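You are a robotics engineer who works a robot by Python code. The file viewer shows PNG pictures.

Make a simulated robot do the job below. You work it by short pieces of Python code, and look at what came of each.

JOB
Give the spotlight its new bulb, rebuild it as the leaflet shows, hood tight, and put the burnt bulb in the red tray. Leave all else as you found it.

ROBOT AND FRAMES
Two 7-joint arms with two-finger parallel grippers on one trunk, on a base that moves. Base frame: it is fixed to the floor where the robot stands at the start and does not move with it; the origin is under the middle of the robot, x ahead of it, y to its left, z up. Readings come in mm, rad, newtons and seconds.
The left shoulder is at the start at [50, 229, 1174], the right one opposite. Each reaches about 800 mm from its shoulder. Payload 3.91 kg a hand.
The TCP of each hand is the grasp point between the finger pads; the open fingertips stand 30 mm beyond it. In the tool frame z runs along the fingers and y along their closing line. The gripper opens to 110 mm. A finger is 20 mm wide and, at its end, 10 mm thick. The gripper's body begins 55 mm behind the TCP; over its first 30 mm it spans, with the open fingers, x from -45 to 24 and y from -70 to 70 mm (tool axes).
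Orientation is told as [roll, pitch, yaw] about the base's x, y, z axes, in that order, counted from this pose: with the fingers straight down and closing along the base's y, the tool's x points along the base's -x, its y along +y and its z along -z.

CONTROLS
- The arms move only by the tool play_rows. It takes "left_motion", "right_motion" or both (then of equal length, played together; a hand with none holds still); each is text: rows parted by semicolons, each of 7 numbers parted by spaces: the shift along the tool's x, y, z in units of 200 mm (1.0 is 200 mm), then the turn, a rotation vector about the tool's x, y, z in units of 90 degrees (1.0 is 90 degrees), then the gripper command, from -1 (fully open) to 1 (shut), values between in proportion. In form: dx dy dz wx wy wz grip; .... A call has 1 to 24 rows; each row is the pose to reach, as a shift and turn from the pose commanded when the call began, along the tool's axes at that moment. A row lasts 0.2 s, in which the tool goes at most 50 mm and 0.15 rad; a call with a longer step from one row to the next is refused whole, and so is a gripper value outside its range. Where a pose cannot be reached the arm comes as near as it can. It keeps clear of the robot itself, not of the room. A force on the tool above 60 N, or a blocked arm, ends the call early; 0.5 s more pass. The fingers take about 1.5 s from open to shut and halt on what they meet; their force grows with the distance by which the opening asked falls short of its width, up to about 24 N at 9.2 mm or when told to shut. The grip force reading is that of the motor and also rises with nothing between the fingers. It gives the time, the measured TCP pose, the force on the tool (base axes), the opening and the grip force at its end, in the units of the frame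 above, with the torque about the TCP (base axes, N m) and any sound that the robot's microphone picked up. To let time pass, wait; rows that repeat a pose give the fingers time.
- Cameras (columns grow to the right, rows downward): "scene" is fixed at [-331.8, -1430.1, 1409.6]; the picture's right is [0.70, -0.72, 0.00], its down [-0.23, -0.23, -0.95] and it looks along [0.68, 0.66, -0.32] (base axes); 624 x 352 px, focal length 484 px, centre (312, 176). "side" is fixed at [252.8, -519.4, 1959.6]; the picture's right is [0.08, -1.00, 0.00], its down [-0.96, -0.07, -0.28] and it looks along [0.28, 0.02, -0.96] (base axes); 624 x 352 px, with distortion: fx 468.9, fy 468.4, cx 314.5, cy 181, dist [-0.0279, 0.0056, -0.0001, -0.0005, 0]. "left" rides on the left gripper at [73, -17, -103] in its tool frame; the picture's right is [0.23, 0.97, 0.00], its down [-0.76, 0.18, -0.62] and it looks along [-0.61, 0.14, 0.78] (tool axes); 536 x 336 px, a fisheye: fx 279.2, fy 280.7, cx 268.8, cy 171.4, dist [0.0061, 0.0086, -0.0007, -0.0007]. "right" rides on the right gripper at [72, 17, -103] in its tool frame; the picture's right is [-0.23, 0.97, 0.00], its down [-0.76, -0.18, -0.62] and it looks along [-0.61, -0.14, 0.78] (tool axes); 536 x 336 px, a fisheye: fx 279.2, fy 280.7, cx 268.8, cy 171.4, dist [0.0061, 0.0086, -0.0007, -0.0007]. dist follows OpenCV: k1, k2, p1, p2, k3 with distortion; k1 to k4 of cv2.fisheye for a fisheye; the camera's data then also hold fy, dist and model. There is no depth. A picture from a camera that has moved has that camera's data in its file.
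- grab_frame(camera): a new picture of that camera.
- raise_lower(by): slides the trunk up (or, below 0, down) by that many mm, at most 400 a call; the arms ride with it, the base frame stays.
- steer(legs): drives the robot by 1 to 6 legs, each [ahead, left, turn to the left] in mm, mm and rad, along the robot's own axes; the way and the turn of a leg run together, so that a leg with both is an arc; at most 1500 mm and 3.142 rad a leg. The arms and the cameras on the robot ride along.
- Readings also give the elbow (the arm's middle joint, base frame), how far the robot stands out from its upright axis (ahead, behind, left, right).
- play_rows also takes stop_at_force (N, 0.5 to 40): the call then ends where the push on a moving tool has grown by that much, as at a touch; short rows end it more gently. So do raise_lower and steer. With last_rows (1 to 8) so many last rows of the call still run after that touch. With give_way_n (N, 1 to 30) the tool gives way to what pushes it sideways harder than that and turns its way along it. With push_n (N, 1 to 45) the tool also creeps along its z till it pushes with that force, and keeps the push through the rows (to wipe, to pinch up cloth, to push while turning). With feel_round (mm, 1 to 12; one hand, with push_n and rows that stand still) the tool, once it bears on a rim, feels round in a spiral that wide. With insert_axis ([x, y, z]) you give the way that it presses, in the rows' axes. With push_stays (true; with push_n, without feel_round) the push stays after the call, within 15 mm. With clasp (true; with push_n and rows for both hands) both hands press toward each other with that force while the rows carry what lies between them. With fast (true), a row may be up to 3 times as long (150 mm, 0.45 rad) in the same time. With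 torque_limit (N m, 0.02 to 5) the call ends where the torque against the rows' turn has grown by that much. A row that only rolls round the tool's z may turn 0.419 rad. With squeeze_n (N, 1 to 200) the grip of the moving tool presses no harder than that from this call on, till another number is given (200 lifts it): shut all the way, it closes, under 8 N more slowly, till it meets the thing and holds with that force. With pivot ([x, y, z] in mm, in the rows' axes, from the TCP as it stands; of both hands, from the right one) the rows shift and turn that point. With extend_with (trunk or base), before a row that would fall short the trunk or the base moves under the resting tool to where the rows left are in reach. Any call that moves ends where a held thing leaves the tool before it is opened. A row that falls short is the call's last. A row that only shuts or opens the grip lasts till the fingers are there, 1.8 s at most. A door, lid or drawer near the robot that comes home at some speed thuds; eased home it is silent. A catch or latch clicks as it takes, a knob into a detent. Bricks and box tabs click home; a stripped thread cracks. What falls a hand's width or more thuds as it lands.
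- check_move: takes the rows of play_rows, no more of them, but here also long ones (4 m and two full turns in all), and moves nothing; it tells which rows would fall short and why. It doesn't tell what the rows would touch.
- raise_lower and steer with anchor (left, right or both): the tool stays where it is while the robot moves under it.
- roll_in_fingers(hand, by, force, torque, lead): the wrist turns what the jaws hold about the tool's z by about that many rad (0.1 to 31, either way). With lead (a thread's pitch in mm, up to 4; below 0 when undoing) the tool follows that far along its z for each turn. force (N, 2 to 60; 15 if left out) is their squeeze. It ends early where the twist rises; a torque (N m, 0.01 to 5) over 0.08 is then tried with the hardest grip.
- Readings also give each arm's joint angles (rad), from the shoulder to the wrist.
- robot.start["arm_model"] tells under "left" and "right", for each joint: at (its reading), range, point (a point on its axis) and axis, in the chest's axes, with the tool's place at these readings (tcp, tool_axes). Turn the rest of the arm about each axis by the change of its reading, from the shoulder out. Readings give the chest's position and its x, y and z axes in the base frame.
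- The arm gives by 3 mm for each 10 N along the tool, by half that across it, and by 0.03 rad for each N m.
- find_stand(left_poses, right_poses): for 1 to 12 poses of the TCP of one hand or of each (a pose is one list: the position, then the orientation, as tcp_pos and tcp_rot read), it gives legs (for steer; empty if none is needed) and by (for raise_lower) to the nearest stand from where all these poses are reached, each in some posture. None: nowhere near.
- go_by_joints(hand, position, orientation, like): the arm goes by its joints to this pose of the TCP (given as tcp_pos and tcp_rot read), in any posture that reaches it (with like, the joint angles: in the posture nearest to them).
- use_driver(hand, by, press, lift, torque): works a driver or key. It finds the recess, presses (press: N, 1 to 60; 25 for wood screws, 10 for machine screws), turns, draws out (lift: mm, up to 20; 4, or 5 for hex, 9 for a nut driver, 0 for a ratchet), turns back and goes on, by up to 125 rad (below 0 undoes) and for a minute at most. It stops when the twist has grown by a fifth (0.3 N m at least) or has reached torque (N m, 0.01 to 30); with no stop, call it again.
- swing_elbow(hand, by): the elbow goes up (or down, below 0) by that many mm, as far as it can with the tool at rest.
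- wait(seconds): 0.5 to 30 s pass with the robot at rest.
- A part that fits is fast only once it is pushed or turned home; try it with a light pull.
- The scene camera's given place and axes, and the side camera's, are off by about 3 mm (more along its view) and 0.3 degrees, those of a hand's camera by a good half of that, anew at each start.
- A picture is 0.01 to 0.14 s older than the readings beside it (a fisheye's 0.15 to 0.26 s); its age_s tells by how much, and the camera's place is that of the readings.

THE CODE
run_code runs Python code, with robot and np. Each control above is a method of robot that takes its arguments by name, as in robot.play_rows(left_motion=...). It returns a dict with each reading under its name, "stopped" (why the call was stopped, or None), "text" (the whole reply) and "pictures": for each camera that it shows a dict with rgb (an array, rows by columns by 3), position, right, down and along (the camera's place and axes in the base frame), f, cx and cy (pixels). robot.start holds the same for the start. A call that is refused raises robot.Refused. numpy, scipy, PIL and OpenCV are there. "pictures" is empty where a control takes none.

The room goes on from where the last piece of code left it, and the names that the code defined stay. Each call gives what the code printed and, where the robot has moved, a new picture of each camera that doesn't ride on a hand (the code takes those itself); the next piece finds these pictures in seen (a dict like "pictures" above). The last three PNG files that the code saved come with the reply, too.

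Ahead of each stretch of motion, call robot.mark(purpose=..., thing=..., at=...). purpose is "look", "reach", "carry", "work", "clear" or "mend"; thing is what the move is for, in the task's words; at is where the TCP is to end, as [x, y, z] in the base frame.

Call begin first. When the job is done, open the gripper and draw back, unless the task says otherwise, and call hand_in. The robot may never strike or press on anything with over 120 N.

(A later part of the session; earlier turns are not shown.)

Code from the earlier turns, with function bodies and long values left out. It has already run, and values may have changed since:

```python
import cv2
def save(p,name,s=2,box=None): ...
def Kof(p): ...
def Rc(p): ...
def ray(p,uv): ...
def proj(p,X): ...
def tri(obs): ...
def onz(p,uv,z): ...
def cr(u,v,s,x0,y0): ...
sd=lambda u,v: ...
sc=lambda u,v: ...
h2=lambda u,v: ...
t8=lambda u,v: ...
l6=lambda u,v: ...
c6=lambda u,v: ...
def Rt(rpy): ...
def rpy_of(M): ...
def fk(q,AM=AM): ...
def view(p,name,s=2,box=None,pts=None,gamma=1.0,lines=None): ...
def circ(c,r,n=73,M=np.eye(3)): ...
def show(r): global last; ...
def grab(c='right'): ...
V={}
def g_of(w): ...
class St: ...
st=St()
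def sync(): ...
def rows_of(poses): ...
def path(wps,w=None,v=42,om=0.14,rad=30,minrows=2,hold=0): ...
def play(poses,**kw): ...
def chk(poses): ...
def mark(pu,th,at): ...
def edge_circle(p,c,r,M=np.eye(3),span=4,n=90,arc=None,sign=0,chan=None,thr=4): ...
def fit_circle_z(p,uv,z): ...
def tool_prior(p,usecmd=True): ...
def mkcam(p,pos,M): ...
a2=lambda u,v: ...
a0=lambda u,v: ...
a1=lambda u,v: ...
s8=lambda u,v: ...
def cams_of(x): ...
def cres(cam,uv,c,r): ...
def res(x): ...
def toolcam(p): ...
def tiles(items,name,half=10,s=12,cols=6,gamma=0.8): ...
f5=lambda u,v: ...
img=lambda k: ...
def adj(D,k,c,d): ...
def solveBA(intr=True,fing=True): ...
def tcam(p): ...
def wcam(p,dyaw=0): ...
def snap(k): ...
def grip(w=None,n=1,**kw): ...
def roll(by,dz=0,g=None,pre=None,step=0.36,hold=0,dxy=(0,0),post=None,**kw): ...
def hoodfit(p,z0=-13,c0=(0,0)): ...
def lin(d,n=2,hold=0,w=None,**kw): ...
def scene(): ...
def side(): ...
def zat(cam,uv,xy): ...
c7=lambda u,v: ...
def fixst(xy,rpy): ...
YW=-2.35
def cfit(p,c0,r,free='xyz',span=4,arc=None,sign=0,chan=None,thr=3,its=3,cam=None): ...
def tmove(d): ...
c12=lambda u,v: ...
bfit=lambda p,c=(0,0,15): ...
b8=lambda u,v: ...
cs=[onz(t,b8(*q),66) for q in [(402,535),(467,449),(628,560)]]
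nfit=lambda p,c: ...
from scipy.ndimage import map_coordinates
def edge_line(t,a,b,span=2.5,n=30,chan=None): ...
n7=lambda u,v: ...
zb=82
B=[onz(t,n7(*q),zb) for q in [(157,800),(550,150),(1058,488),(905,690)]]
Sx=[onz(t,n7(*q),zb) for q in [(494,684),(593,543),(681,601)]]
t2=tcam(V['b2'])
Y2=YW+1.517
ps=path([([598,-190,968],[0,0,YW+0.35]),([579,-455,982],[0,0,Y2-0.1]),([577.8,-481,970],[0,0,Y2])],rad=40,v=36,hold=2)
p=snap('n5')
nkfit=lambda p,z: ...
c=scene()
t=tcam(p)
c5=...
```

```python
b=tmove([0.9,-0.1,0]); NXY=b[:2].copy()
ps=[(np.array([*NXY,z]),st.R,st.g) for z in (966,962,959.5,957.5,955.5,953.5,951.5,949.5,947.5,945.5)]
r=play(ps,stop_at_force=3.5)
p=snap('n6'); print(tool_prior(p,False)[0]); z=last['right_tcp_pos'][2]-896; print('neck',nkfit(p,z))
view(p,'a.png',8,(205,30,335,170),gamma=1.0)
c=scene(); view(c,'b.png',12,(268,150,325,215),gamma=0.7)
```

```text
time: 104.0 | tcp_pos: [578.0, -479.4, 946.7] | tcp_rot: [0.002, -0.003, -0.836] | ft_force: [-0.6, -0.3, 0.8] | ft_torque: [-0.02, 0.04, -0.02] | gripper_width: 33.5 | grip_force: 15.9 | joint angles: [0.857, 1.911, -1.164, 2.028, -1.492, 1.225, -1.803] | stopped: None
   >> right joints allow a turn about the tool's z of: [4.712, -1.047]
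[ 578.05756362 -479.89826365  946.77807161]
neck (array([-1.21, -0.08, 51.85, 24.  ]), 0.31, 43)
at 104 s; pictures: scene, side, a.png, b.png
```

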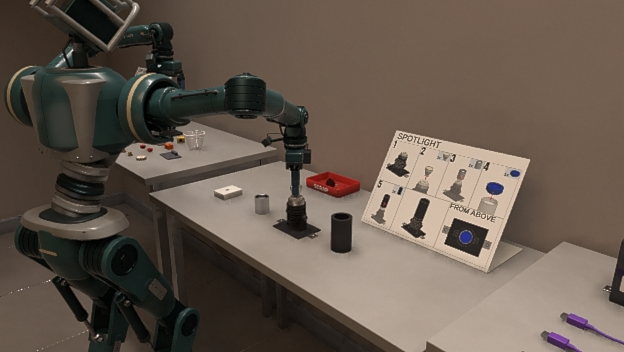

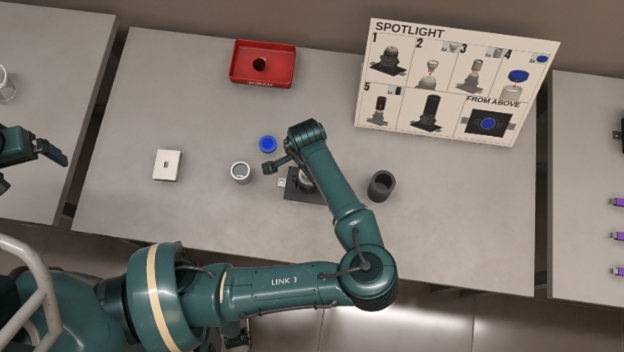

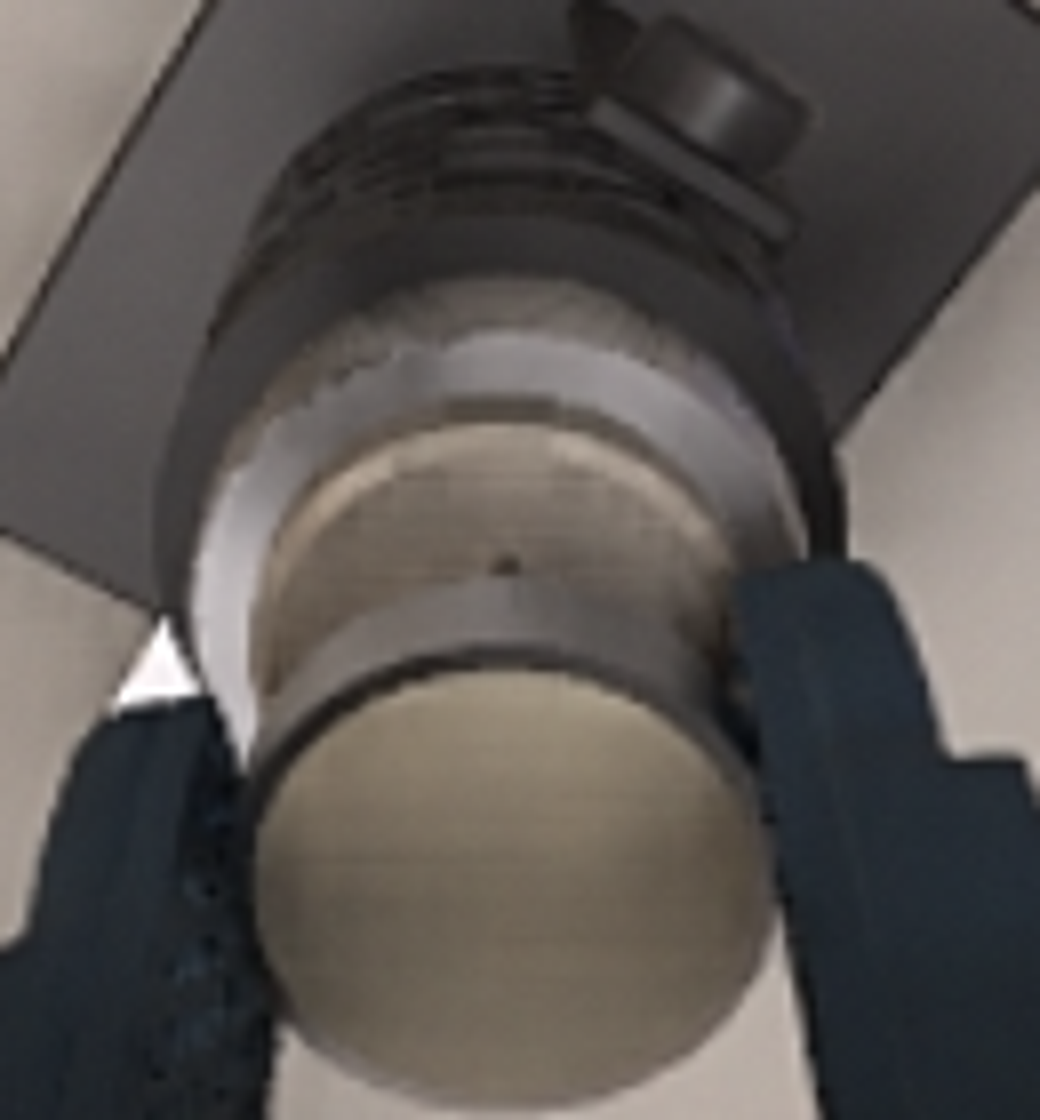

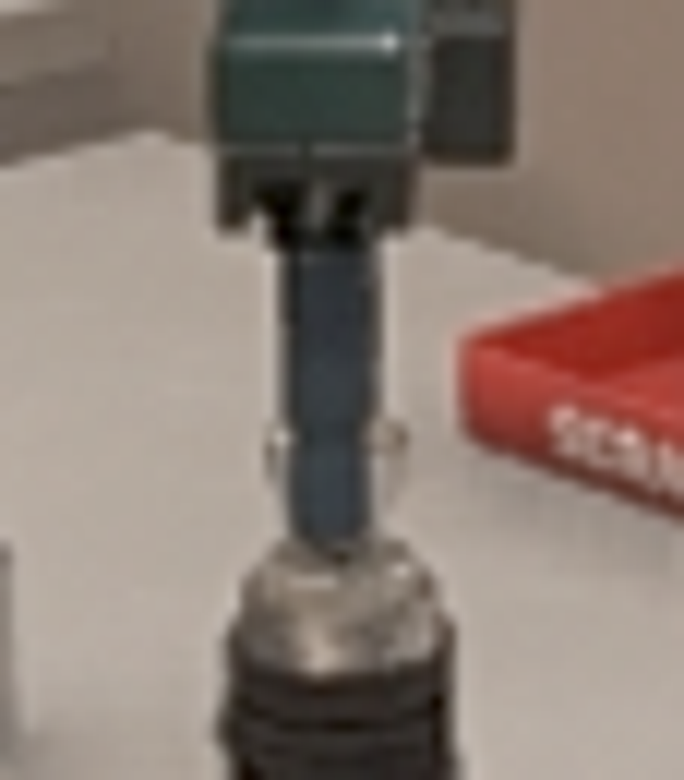

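```python
mark('work','new bulb',st.p+[0,0,-3])
keep=(st.p.copy(),st.R.copy())
r=lin([0,0,-8],n=8,stop_at_force=13)
p=snap('n7'); print(tool_prior(p,False)[0]); z=last['right_tcp_pos'][2]-896; print('neck',nkfit(p,z))
ofit=lambda p:cfit(p,[-0.7,0,13.8],15.5,free='z',sign=-1,span=2.5,arc=lambda n:n[1]<-0.5)
print(ofit(V['n6']),ofit(p))
view(p,'a.png',8,(205,30,335,170),gamma=1.0)
```

```text
time: 106.2 | tcp_pos: [577.3, -481.7, 946.8] | tcp_rot: [-0.004, -0.002, -0.836] | ft_force: [0.1, 0.1, 2.5] | ft_torque: [-0.06, -0.02, 0.0] | gripper_width: 33.5 | grip_force: 15.9 | joint angles: [0.853, 1.908, -1.162, 2.023, -1.491, 1.227, -1.806] | stopped: stopped in row 8 (right hand): the force on the tool changed by as much as was asked; the commanded pose now lies on the row's line, as far along as the tool got
   >> right joints allow a turn about the tool's z of: [4.712, -1.047]
   >> heard: snap
   >> stopped in row 8 (right hand): the force on the tool changed by as much as was asked; the commanded pose now lies on the row's line, as far along as the tool got
[ 577.01413177 -480.96830776  946.50507351]
neck (array([ 0.6 ,  0.48, 52.84, 24.  ]), 0.31, 41)
(array([-0.7 ,  0.  , 13.89, 15.5 ]), 0.2, 30) (array([-0.7,  0. , 13.8, 15.5]), 0.11, 30)
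at 106 s; pictures: scene, side, a.png
```

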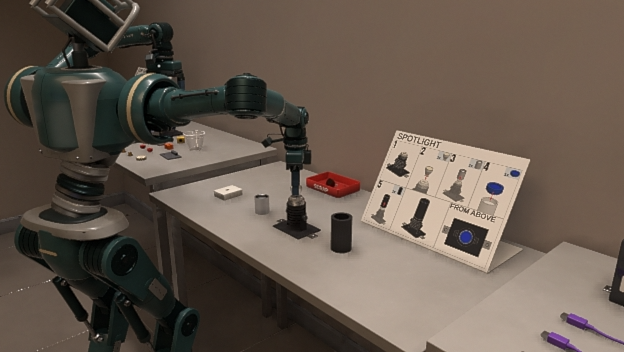

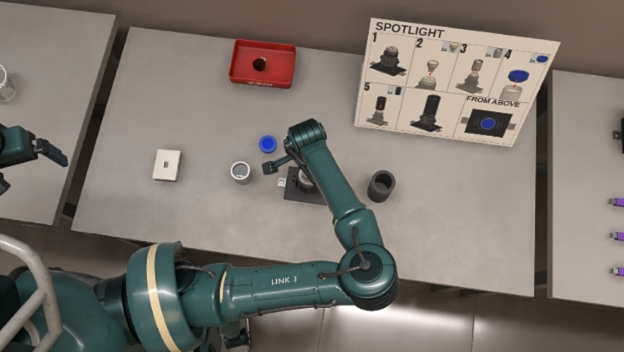

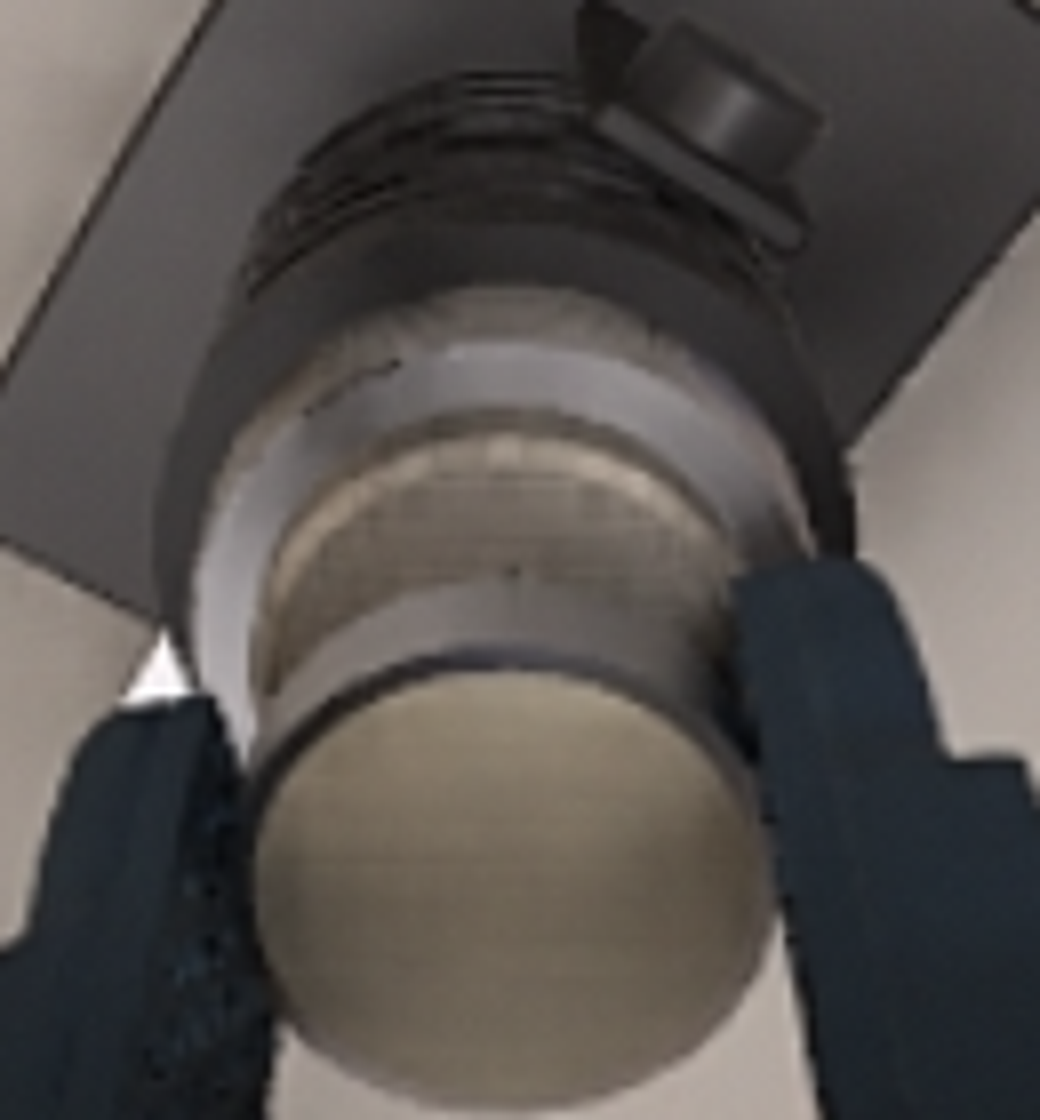

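```python
st.p=np.array([*NXY,946.0]); st.R=keep[1]
mark('work','new bulb',st.p+[0,0,1.7])
r=lin([0,0,1.7],n=2,hold=2)
p=snap('n8'); print(ofit(p))
def shift(pa,pb,box):
    a=pa['rgb'][box[1]:box[3],box[0]:box[2]].astype(np.float32).mean(2); b=pb['rgb'][box[1]:box[3],box[0]:box[2]].astype(np.float32).mean(2)
    W=np.eye(2,3,dtype=np.float32); cc,W=cv2.findTransformECC(a,b,W,cv2.MOTION_TRANSLATION,(3,100,1e-6),None,3); return W[:,2].round(2),round(cc,3)
print(shift(V['n7'],p,(230,50,310,98)))
```

```text
time: 107.1 | tcp_pos: [577.3, -481.7, 946.8] | tcp_rot: [-0.004, -0.001, -0.836] | ft_force: [0.9, 0.5, -2.0] | ft_torque: [-0.04, -0.06, -0.03] | gripper_width: 33.5 | grip_force: 15.9 | joint angles: [0.853, 1.909, -1.162, 2.025, -1.489, 1.227, -1.806] | stopped: None
   >> right joints allow a turn about the tool's z of: [4.712, -1.047]
(array([-0.7 ,  0.  , 13.79, 15.5 ]), 0.11, 30)
(array([0.02, 0.03], dtype=float32), 0.998)
at 107 s; pictures: scene, side
```

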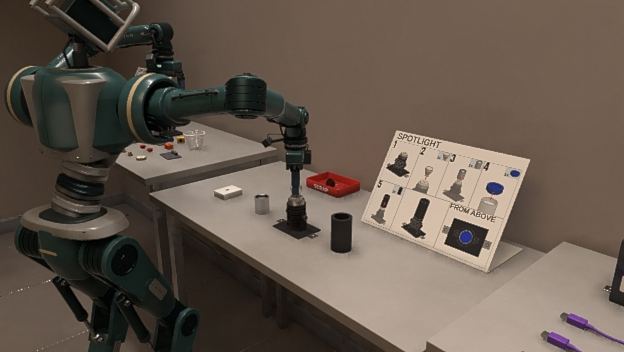

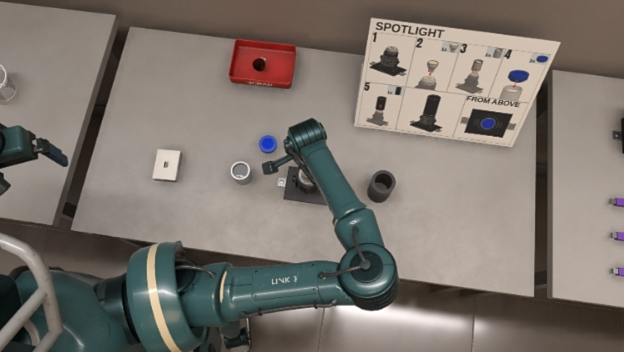

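```python
mark('clear','new bulb',[*NXY,985])
play([(st.p+[0,0,-0.7],st.R,st.g),(st.p+[0,0,-0.7],st.R,g_of(62))])
p=snap('n9'); print(ofit(p),shift(V['n8'],p,(230,50,310,98))); view(p,'c.png',8,(205,30,335,170),gamma=1.0)
mark('reach','grey tube',[591,-309,896])
play(path([([*NXY,985],None),([587,-360,965],None),([591,-309,925],None),([591,-309,896],None)],rad=22,v=34,hold=1)); print(last['right_elbow'])
p=snap('t5'); print(cfit(p,[0,0,39],19,sign=1,span=6),tool_prior(p,False)[0])
view(tcam(p),'a.png',7,(195,10,345,170),gamma=0.9,lines=[circ([0,0,39.5],22.5)])
c=scene(); view(c,'b.png',10,(235,150,335,235),gamma=0.7)
```

```text
time: 108.0 | tcp_pos: [577.4, -481.8, 946.9] | tcp_rot: [-0.004, -0.001, -0.836] | ft_force: [1.5, -0.1, -0.8] | ft_torque: [0.02, -0.02, 0.01] | gripper_width: 61.7 | grip_force: 0.0 | joint angles: [0.853, 1.908, -1.162, 2.025, -1.489, 1.227, -1.806] | stopped: None
   >> right joints allow a turn about the tool's z of: [4.712, -1.047]
(array([-0.7 ,  0.  , 14.22, 15.5 ]), 0.21, 30) (array([-0.17, -0.27], dtype=float32), 0.967)
time: 110.2 | tcp_pos: [591.5, -309.4, 895.4] | tcp_rot: [-0.004, -0.001, -0.836] | ft_force: [0.6, -0.5, 0.7] | ft_torque: [-0.04, -0.01, 0.0] | gripper_width: 61.7 | grip_force: 0.0 | joint angles: [0.754, 1.382, -0.997, 2.129, -1.812, 1.45, -1.236] | stopped: None
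   >> right joints allow a turn about the tool's z of: [4.189, -1.745]
[431.2, -560.5, 1126.8]
(array([ 3.68,  0.14, 40.98, 19.  ]), 0.18, 85) [ 591.97295802 -309.07280073  895.04355149]
at 110 s; pictures: scene, side, c.png, a.png, b.png
```

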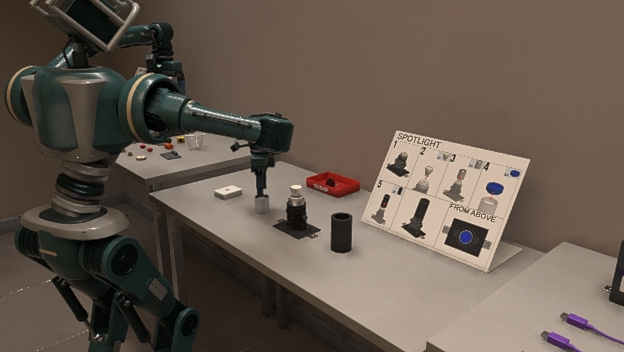

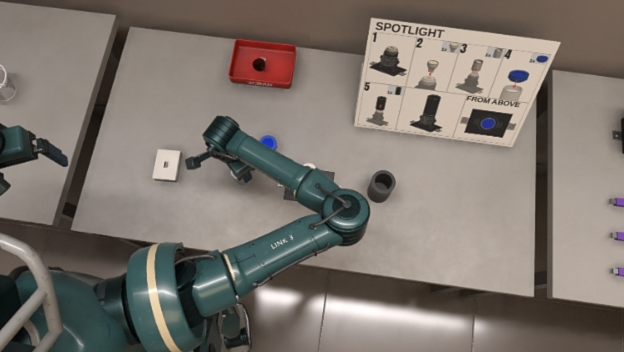

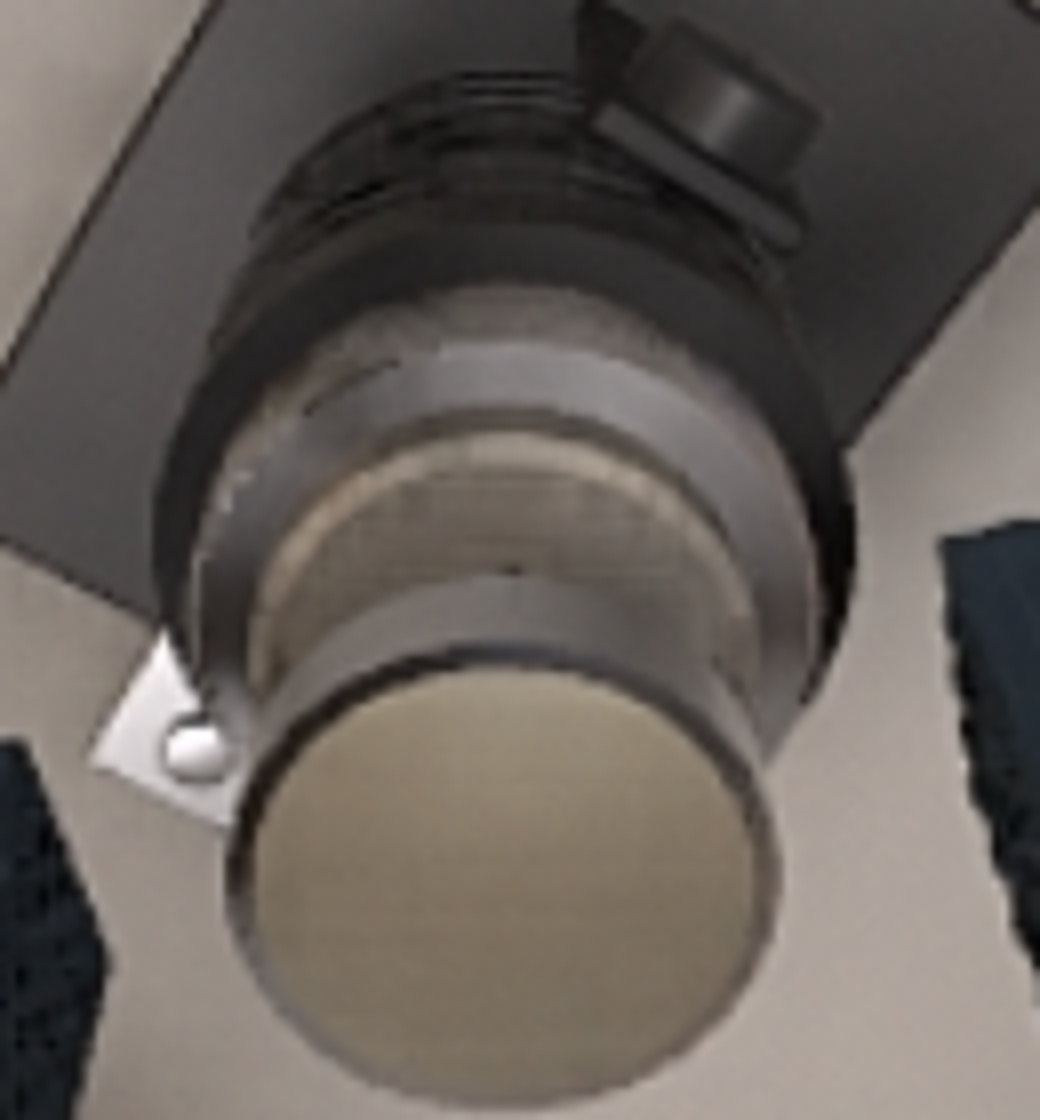

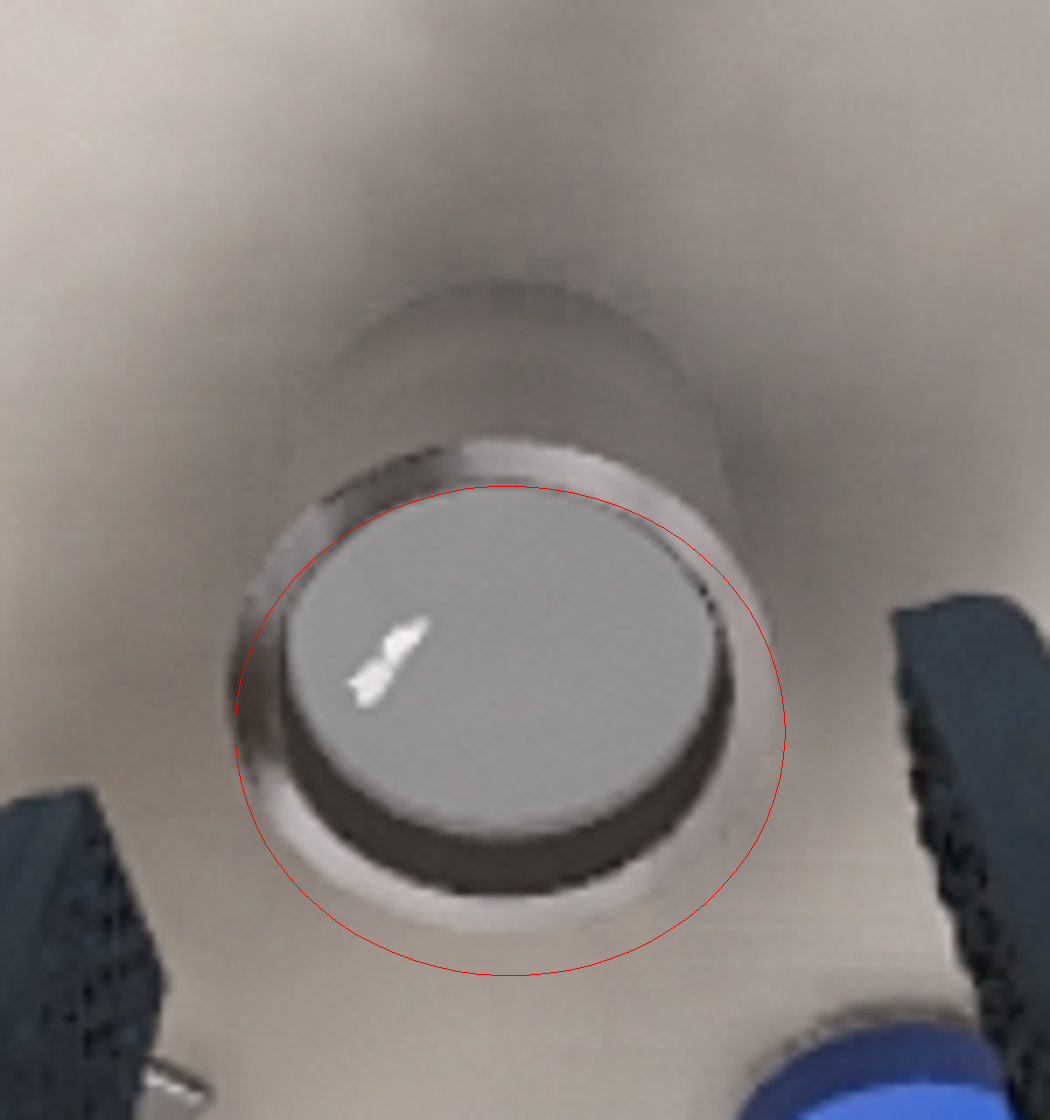

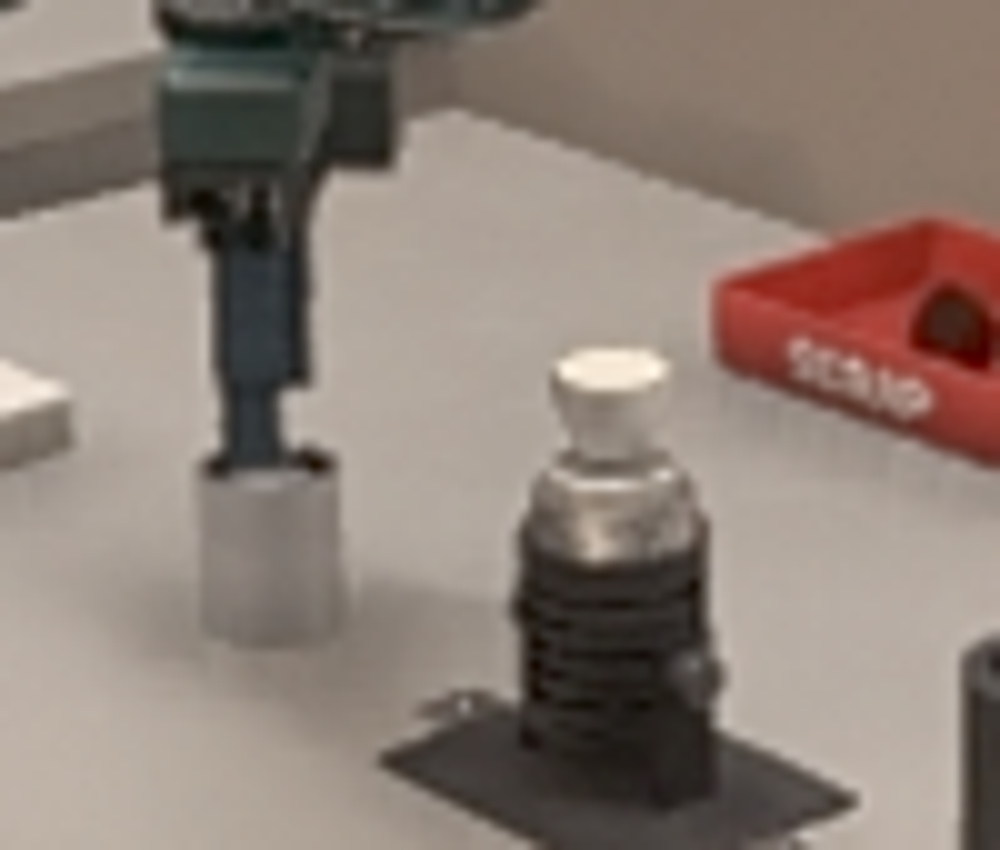

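```python
tg=tmove([3.0,-0.2,32])
mark('reach','grey tube',tg)
play(path([(tg,None)],w=58,v=16))
grip(squeeze_n=20)
p=snap('t6'); tfit=lambda p,c=(1.5,0.6,6.5):cfit(p,c,19,sign=1,span=5); print(tfit(p),tfit(V['t1']))
print('neck at removal',nkfit(V['t3'],126),V['t3']['cmd'][0])
AXc=np.array([578.2,-481.0])
mark('carry','grey tube',[*AXc,960])
play(path([([*tg[:2],960],None),([585,-380,1025],None),([*AXc,1025],None),([*AXc,1008],None)],rad=40,v=38,hold=2))
p=snap('t7'); print(tfit(p),nkfit(p,112),tool_prior(p,False)[0])
view(p,'a.png',7,(195,10,345,185),gamma=0.8); view(V['t3'],'c.png',7,(195,10,345,185),gamma=0.8)
c=scene(); view(c,'b.png',12,(268,140,325,215),gamma=0.7)
```

```text
time: 111.3 | tcp_pos: [589.2, -306.1, 863.2] | tcp_rot: [-0.004, -0.001, -0.836] | ft_force: [0.0, 0.4, 0.0] | ft_torque: [0.0, 0.03, -0.01] | gripper_width: 57.9 | grip_force: 0.1 | joint angles: [0.7, 1.346, -1.035, 2.096, -1.885, 1.386, -1.227] | stopped: None
   >> right joints allow a turn about the tool's z of: [4.189, -1.745]
time: 112.3 | tcp_pos: [589.1, -306.1, 863.3] | tcp_rot: [-0.004, -0.001, -0.836] | ft_force: [-1.3, -0.2, 0.5] | ft_torque: [0.0, 0.0, 0.05] | gripper_width: 45.0 | grip_force: 18.5 | joint angles: [0.7, 1.347, -1.035, 2.096, -1.885, 1.386, -1.227] | stopped: None
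   >> right joints allow a turn about the tool's z of: [4.189, -1.745]
(array([ 1.66,  0.76,  5.68, 19.  ]), 0.47, 80) (array([ 2.78,  0.67,  6.56, 19.  ]), 0.21, 90)
neck at removal (array([ -1.84,  -0.92, 124.2 ,  24.  ]), 0.1, 51) [ 578.73857396 -481.64960448 1022.        ]
time: 114.8 | tcp_pos: [577.7, -481.2, 1006.9] | tcp_rot: [-0.004, -0.001, -0.836] | ft_force: [-0.5, -1.1, -0.4] | ft_torque: [0.02, 0.05, 0.01] | gripper_width: 45.0 | grip_force: 18.4 | joint angles: [0.941, 1.946, -1.04, 2.026, -1.403, 1.419, -1.829] | stopped: None
   >> right joints allow a turn about the tool's z of: [4.887, -1.047]
(array([ 2.51,  0.77,  4.42, 19.  ]), 0.33, 77) (array([  0.04,   0.11, 111.72,  24.  ]), 0.19, 52) [ 578.16514094 -480.97175652 1006.6401641 ]
at 115 s; pictures: scene, side, a.png, c.png, b.png
```

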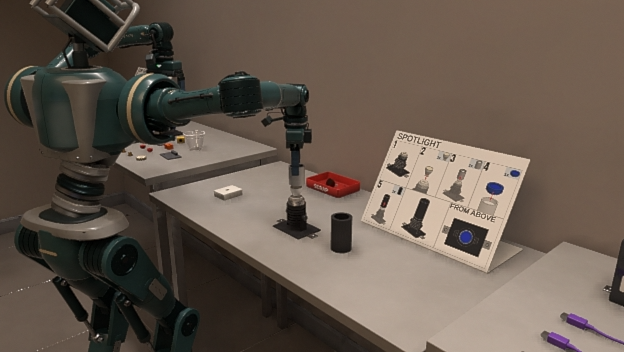

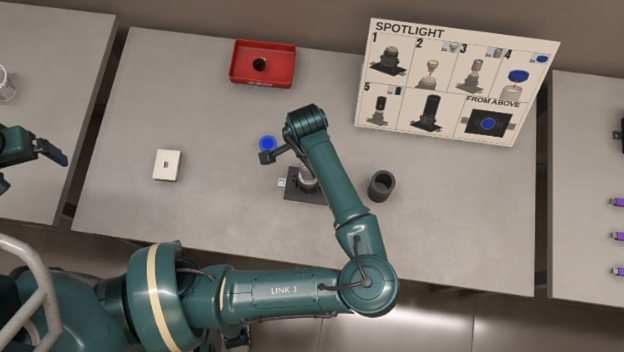

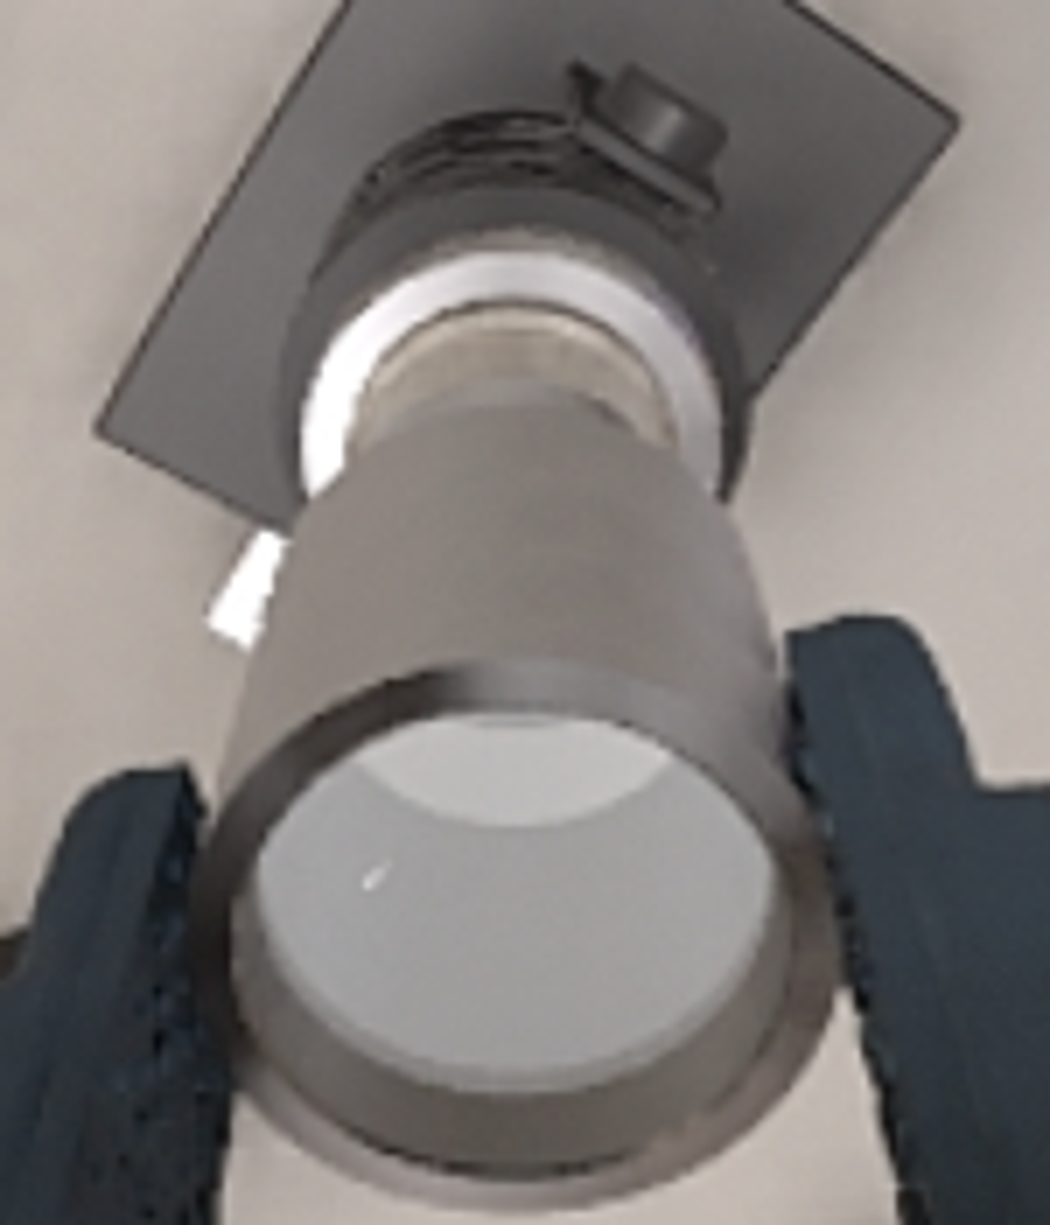

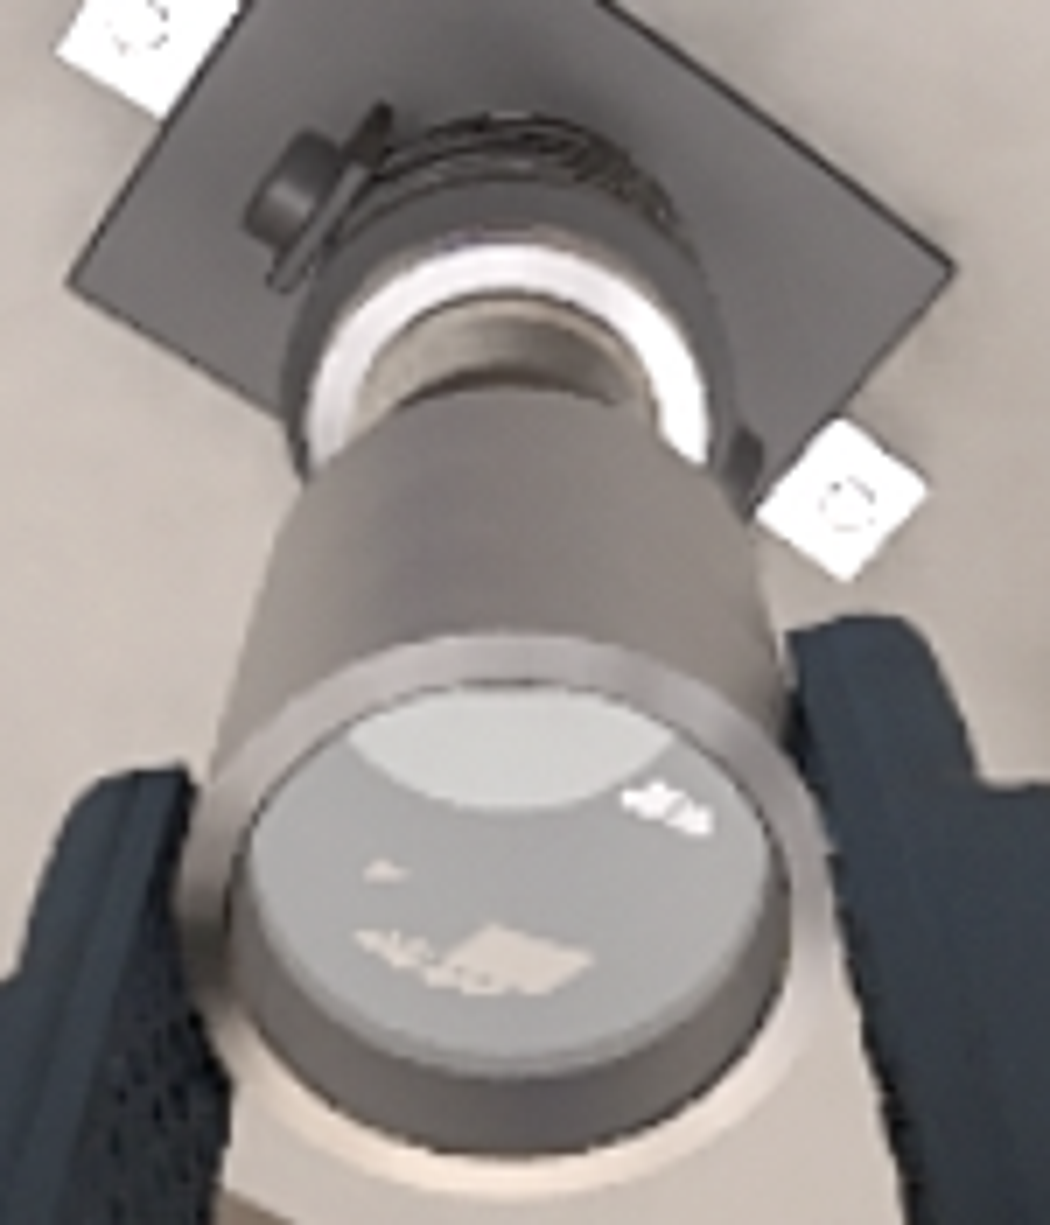

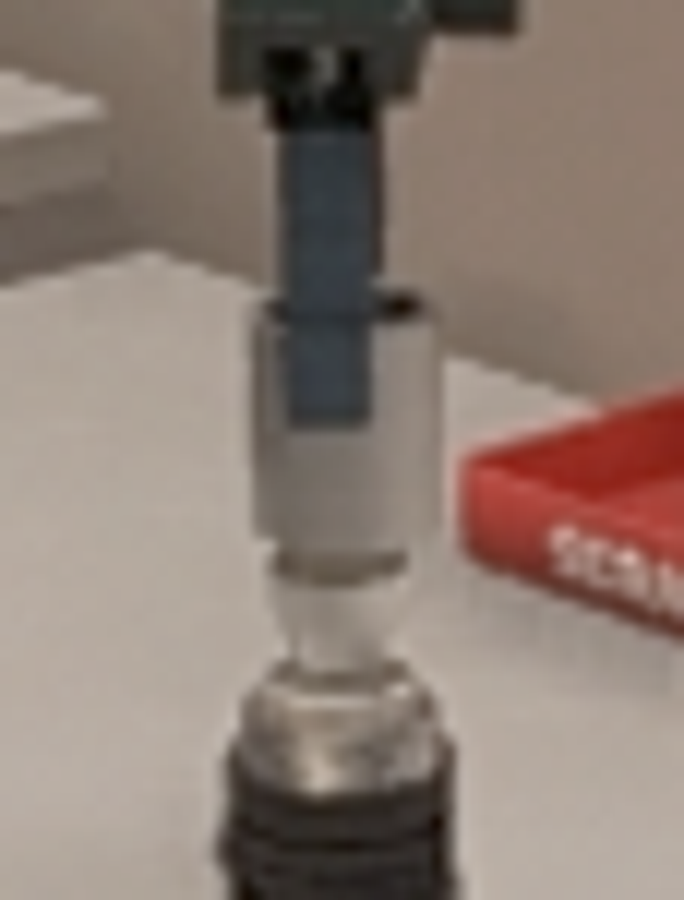

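```python
print('t2 neck',nkfit(V['t2'],83),cfit(V['t2'],[0,0,83],24,free='xy',arc=lambda n:n[1]<0.1,sign=-1))
for k,z in (('t2',63.5),('t3',63.5),('t4',63.5),('t6',62.5),('t7',62.5)):
    print(k,'bottom',cfit(V[k],[-1,0,z],22.5,free='xy',arc=lambda n:n[1]<-0.45,span=2.5))
for k,z in (('t3',7.5),('t4',7.5),('t6',6.5),('t7',6.5)):
    print(k,'top',cfit(V[k],[1,0,z],22.5,free='xy',span=3),cfit(V[k],[1,0,z],22.5,free='xyz',span=3))
print('bulb',cfit(V['t7'],[0,0,82],17,free='xy',arc=lambda n:n[1]<-0.8,span=3,chan=[1,0,-1],thr=2))
view(tcam(V['t7']),'a.png',10,(215,25,325,100),gamma=1.0,lines=[circ([-1.5,0,62.5],22.5),circ([0,0.1,111.7],24)])
```

```text
t2 neck (array([ 0.89, -0.02, 82.52, 24.  ]), 0.34, 42) (array([ 0.79, -0.04, 83.  , 24.  ]), 0.37, 40)
t2 bottom (array([ 0.71,  0.31, 63.5 , 22.5 ]), 0.18, 31)
t3 bottom (array([ 0.81,  0.06, 63.5 , 22.5 ]), 0.35, 28)
t4 bottom (array([ 0.61,  0.14, 63.5 , 22.5 ]), 0.15, 30)
t6 bottom (array([-0.52,  0.11, 62.5 , 22.5 ]), 0.21, 26)
t7 bottom (array([-0.45,  0.39, 62.5 , 22.5 ]), 0.5, 26)
t3 top (array([ 1.96,  0.4 ,  7.5 , 22.5 ]), 0.22, 86) (array([ 1.92,  0.39,  7.58, 22.5 ]), 0.22, 86)
t4 top (array([ 1.89,  0.41,  7.5 , 22.5 ]), 0.21, 88) (array([ 1.97,  0.43,  7.36, 22.5 ]), 0.17, 88)
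t6 top (array([ 0.78,  0.43,  6.5 , 22.5 ]), 0.44, 83) (array([ 0.09,  0.39,  7.55, 22.5 ]), 0.22, 83)
t7 top (array([ 0.81,  0.45,  6.5 , 22.5 ]), 0.52, 84) (array([ 0.06,  0.34,  7.64, 22.5 ]), 0.15, 81)
bulb (array([ 1.61,  0.41, 82.  , 17.  ]), 0.21, 19)
at 115 s; pictures: a.png
```

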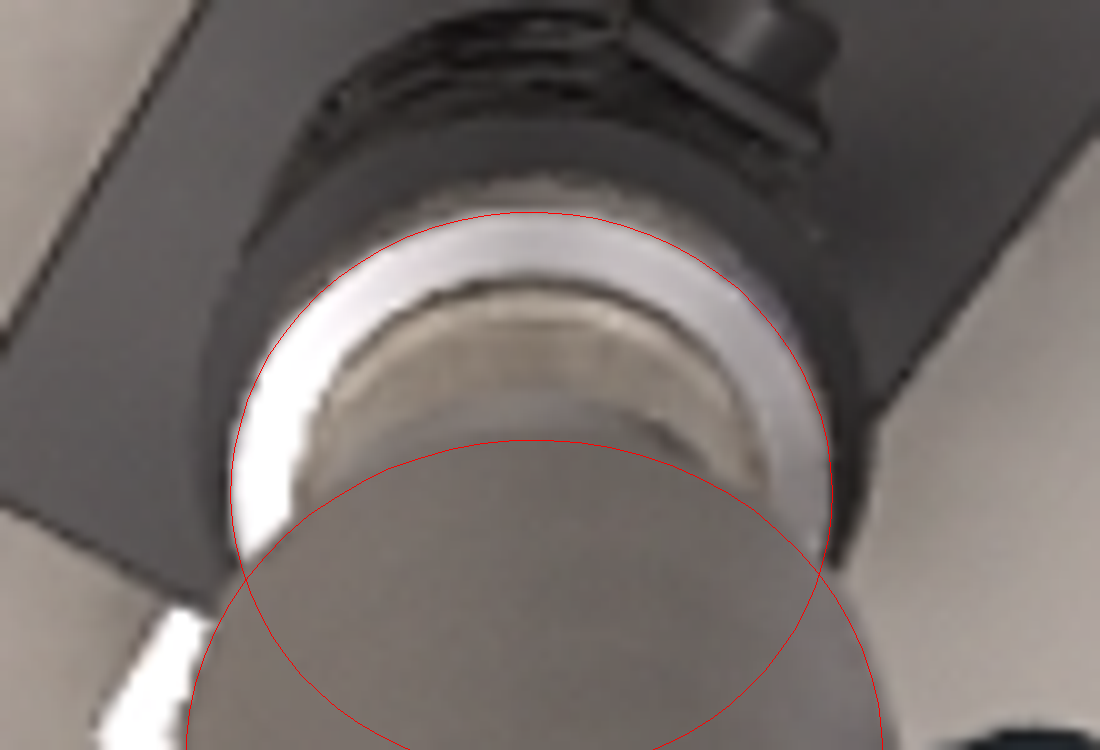

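```python
b=tmove([1.7,0.1,0]); TXY=b[:2].copy(); keepR=st.R.copy()
ps=[(np.array([*TXY,z]),st.R,st.g) for z in (1005,1000,995,990,985,980,976,973,970.5,968,966,964,962,960,958.5)]
r=play(ps,stop_at_force=3)
p=snap('t8'); print(tool_prior(p,False)[0],cfit(p,[0,0,7.5],22.5,span=3))
view(p,'a.png',7,(195,10,345,185),gamma=0.8)
c=scene(); view(c,'b.png',12,(268,150,325,215),gamma=0.7)
```

```text
time: 118.4 | tcp_pos: [576.2, -479.7, 961.3] | tcp_rot: [-0.004, -0.001, -0.836] | ft_force: [-1.0, -0.9, 0.7] | ft_torque: [-0.02, 0.01, -0.03] | gripper_width: 45.0 | grip_force: 18.6 | joint angles: [0.887, 1.918, -1.143, 2.032, -1.473, 1.278, -1.806] | stopped: stopped in row 15 (right hand): the force on the tool changed by as much as was asked; the commanded pose now lies on the row's line, as far along as the tool got
   >> right joints allow a turn about the tool's z of: [4.712, -1.047]
   >> stopped in row 15 (right hand): the force on the tool changed by as much as was asked; the commanded pose now lies on the row's line, as far along as the tool got
[ 576.44370245 -479.67952643  960.90505816] (array([ 0.1 ,  0.33,  7.59, 22.5 ]), 0.13, 84)
at 118 s; pictures: scene, side, a.png, b.png
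```

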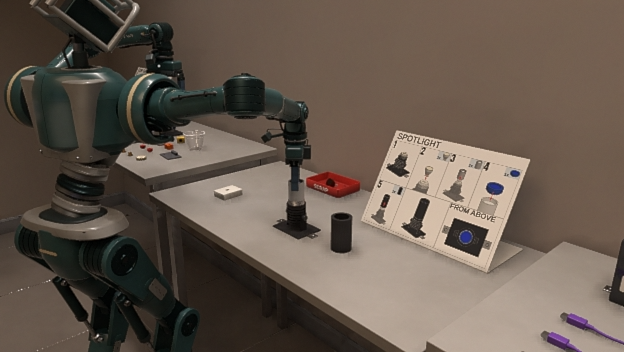

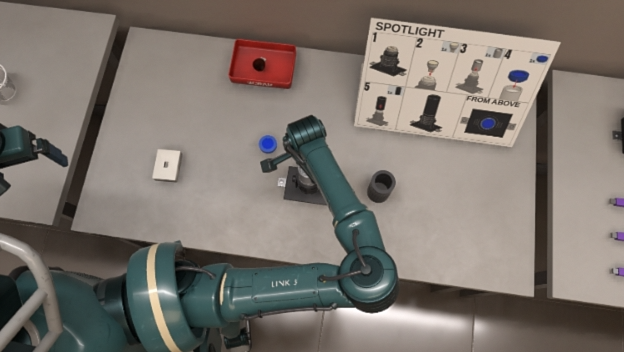

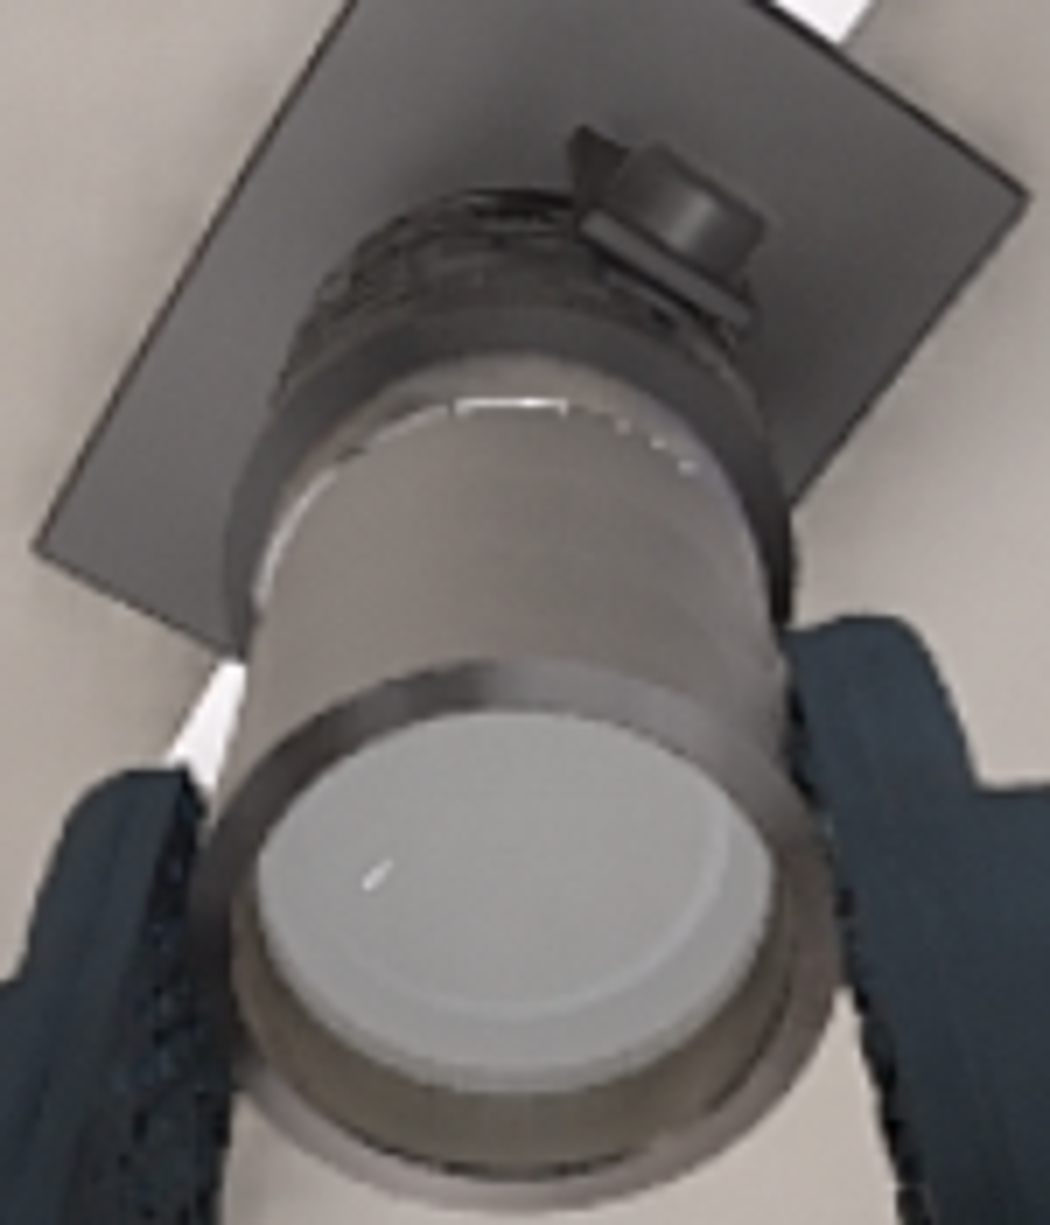

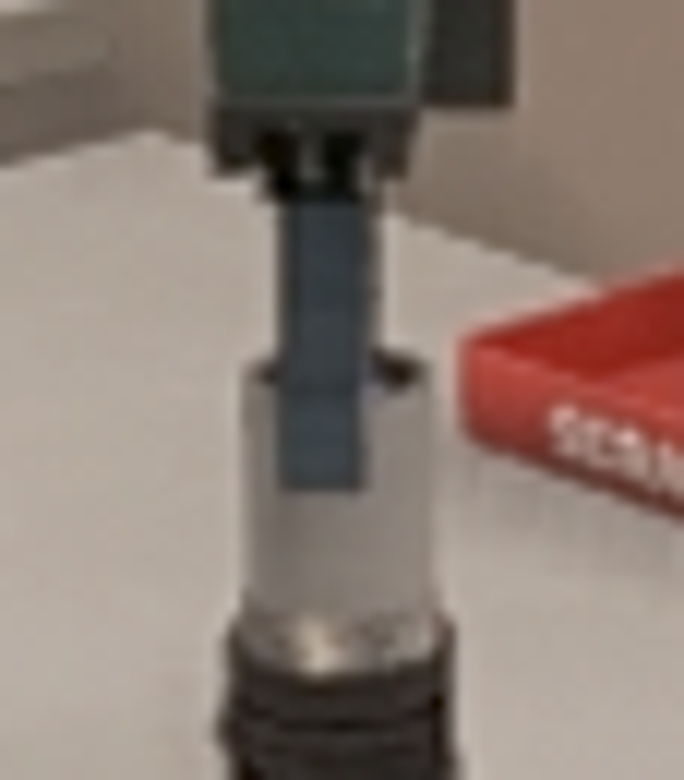

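```python
st.p=np.array([*TXY,960.7]); st.R=keepR
mark('clear','grey tube',[*TXY,1003])
grip(62)
p=snap('t9'); print(cfit(p,[0,0,7.5],22.5,span=3))
mark('reach','blue lens',[678.5,-364,860])
play(path([([*TXY,1005],None),([650,-397,985],None),([678.5,-364,915],None),([678.5,-364,860],None)],rad=22,v=36,hold=1)); print(last['right_elbow'])
p=snap('l5'); lfit=lambda p,c:cfit(p,c,15.09,sign=1,chan=[.5,.5,0],span=8); f=lfit(p,[0,0,43]); print(f,tool_prior(p,False)[0])
view(tcam(p),'a.png',7,(195,10,345,170),gamma=0.9,lines=[circ(f[0][:3],23)])
```

```text
time: 119.0 | tcp_pos: [578.0, -480.0, 962.0] | tcp_rot: [-0.004, -0.002, -0.836] | ft_force: [-0.2, -0.7, 0.1] | ft_torque: [0.0, -0.01, -0.02] | gripper_width: 62.4 | grip_force: 0.1 | joint angles: [0.887, 1.915, -1.14, 2.032, -1.473, 1.279, -1.805] | stopped: None
   >> right joints allow a turn about the tool's z of: [4.712, -1.047]
(array([ 0.12, -0.92,  7.57, 22.5 ]), 0.2, 87)
time: 121.6 | tcp_pos: [679.0, -362.9, 860.5] | tcp_rot: [-0.004, -0.001, -0.836] | ft_force: [-0.2, 0.1, 0.0] | ft_torque: [0.01, 0.01, 0.01] | gripper_width: 62.4 | grip_force: 0.0 | joint angles: [0.749, 1.283, -0.976, 1.714, -1.812, 1.405, -1.571] | stopped: None
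   >> right joints allow a turn about the tool's z of: [4.538, -1.396]
[447.4, -544.7, 1104.0]
(array([-2.33, -1.9 , 42.31, 15.09]), 0.11, 90) [ 679.39958238 -361.94008933  860.51076992]
at 122 s; pictures: scene, side, a.png
```

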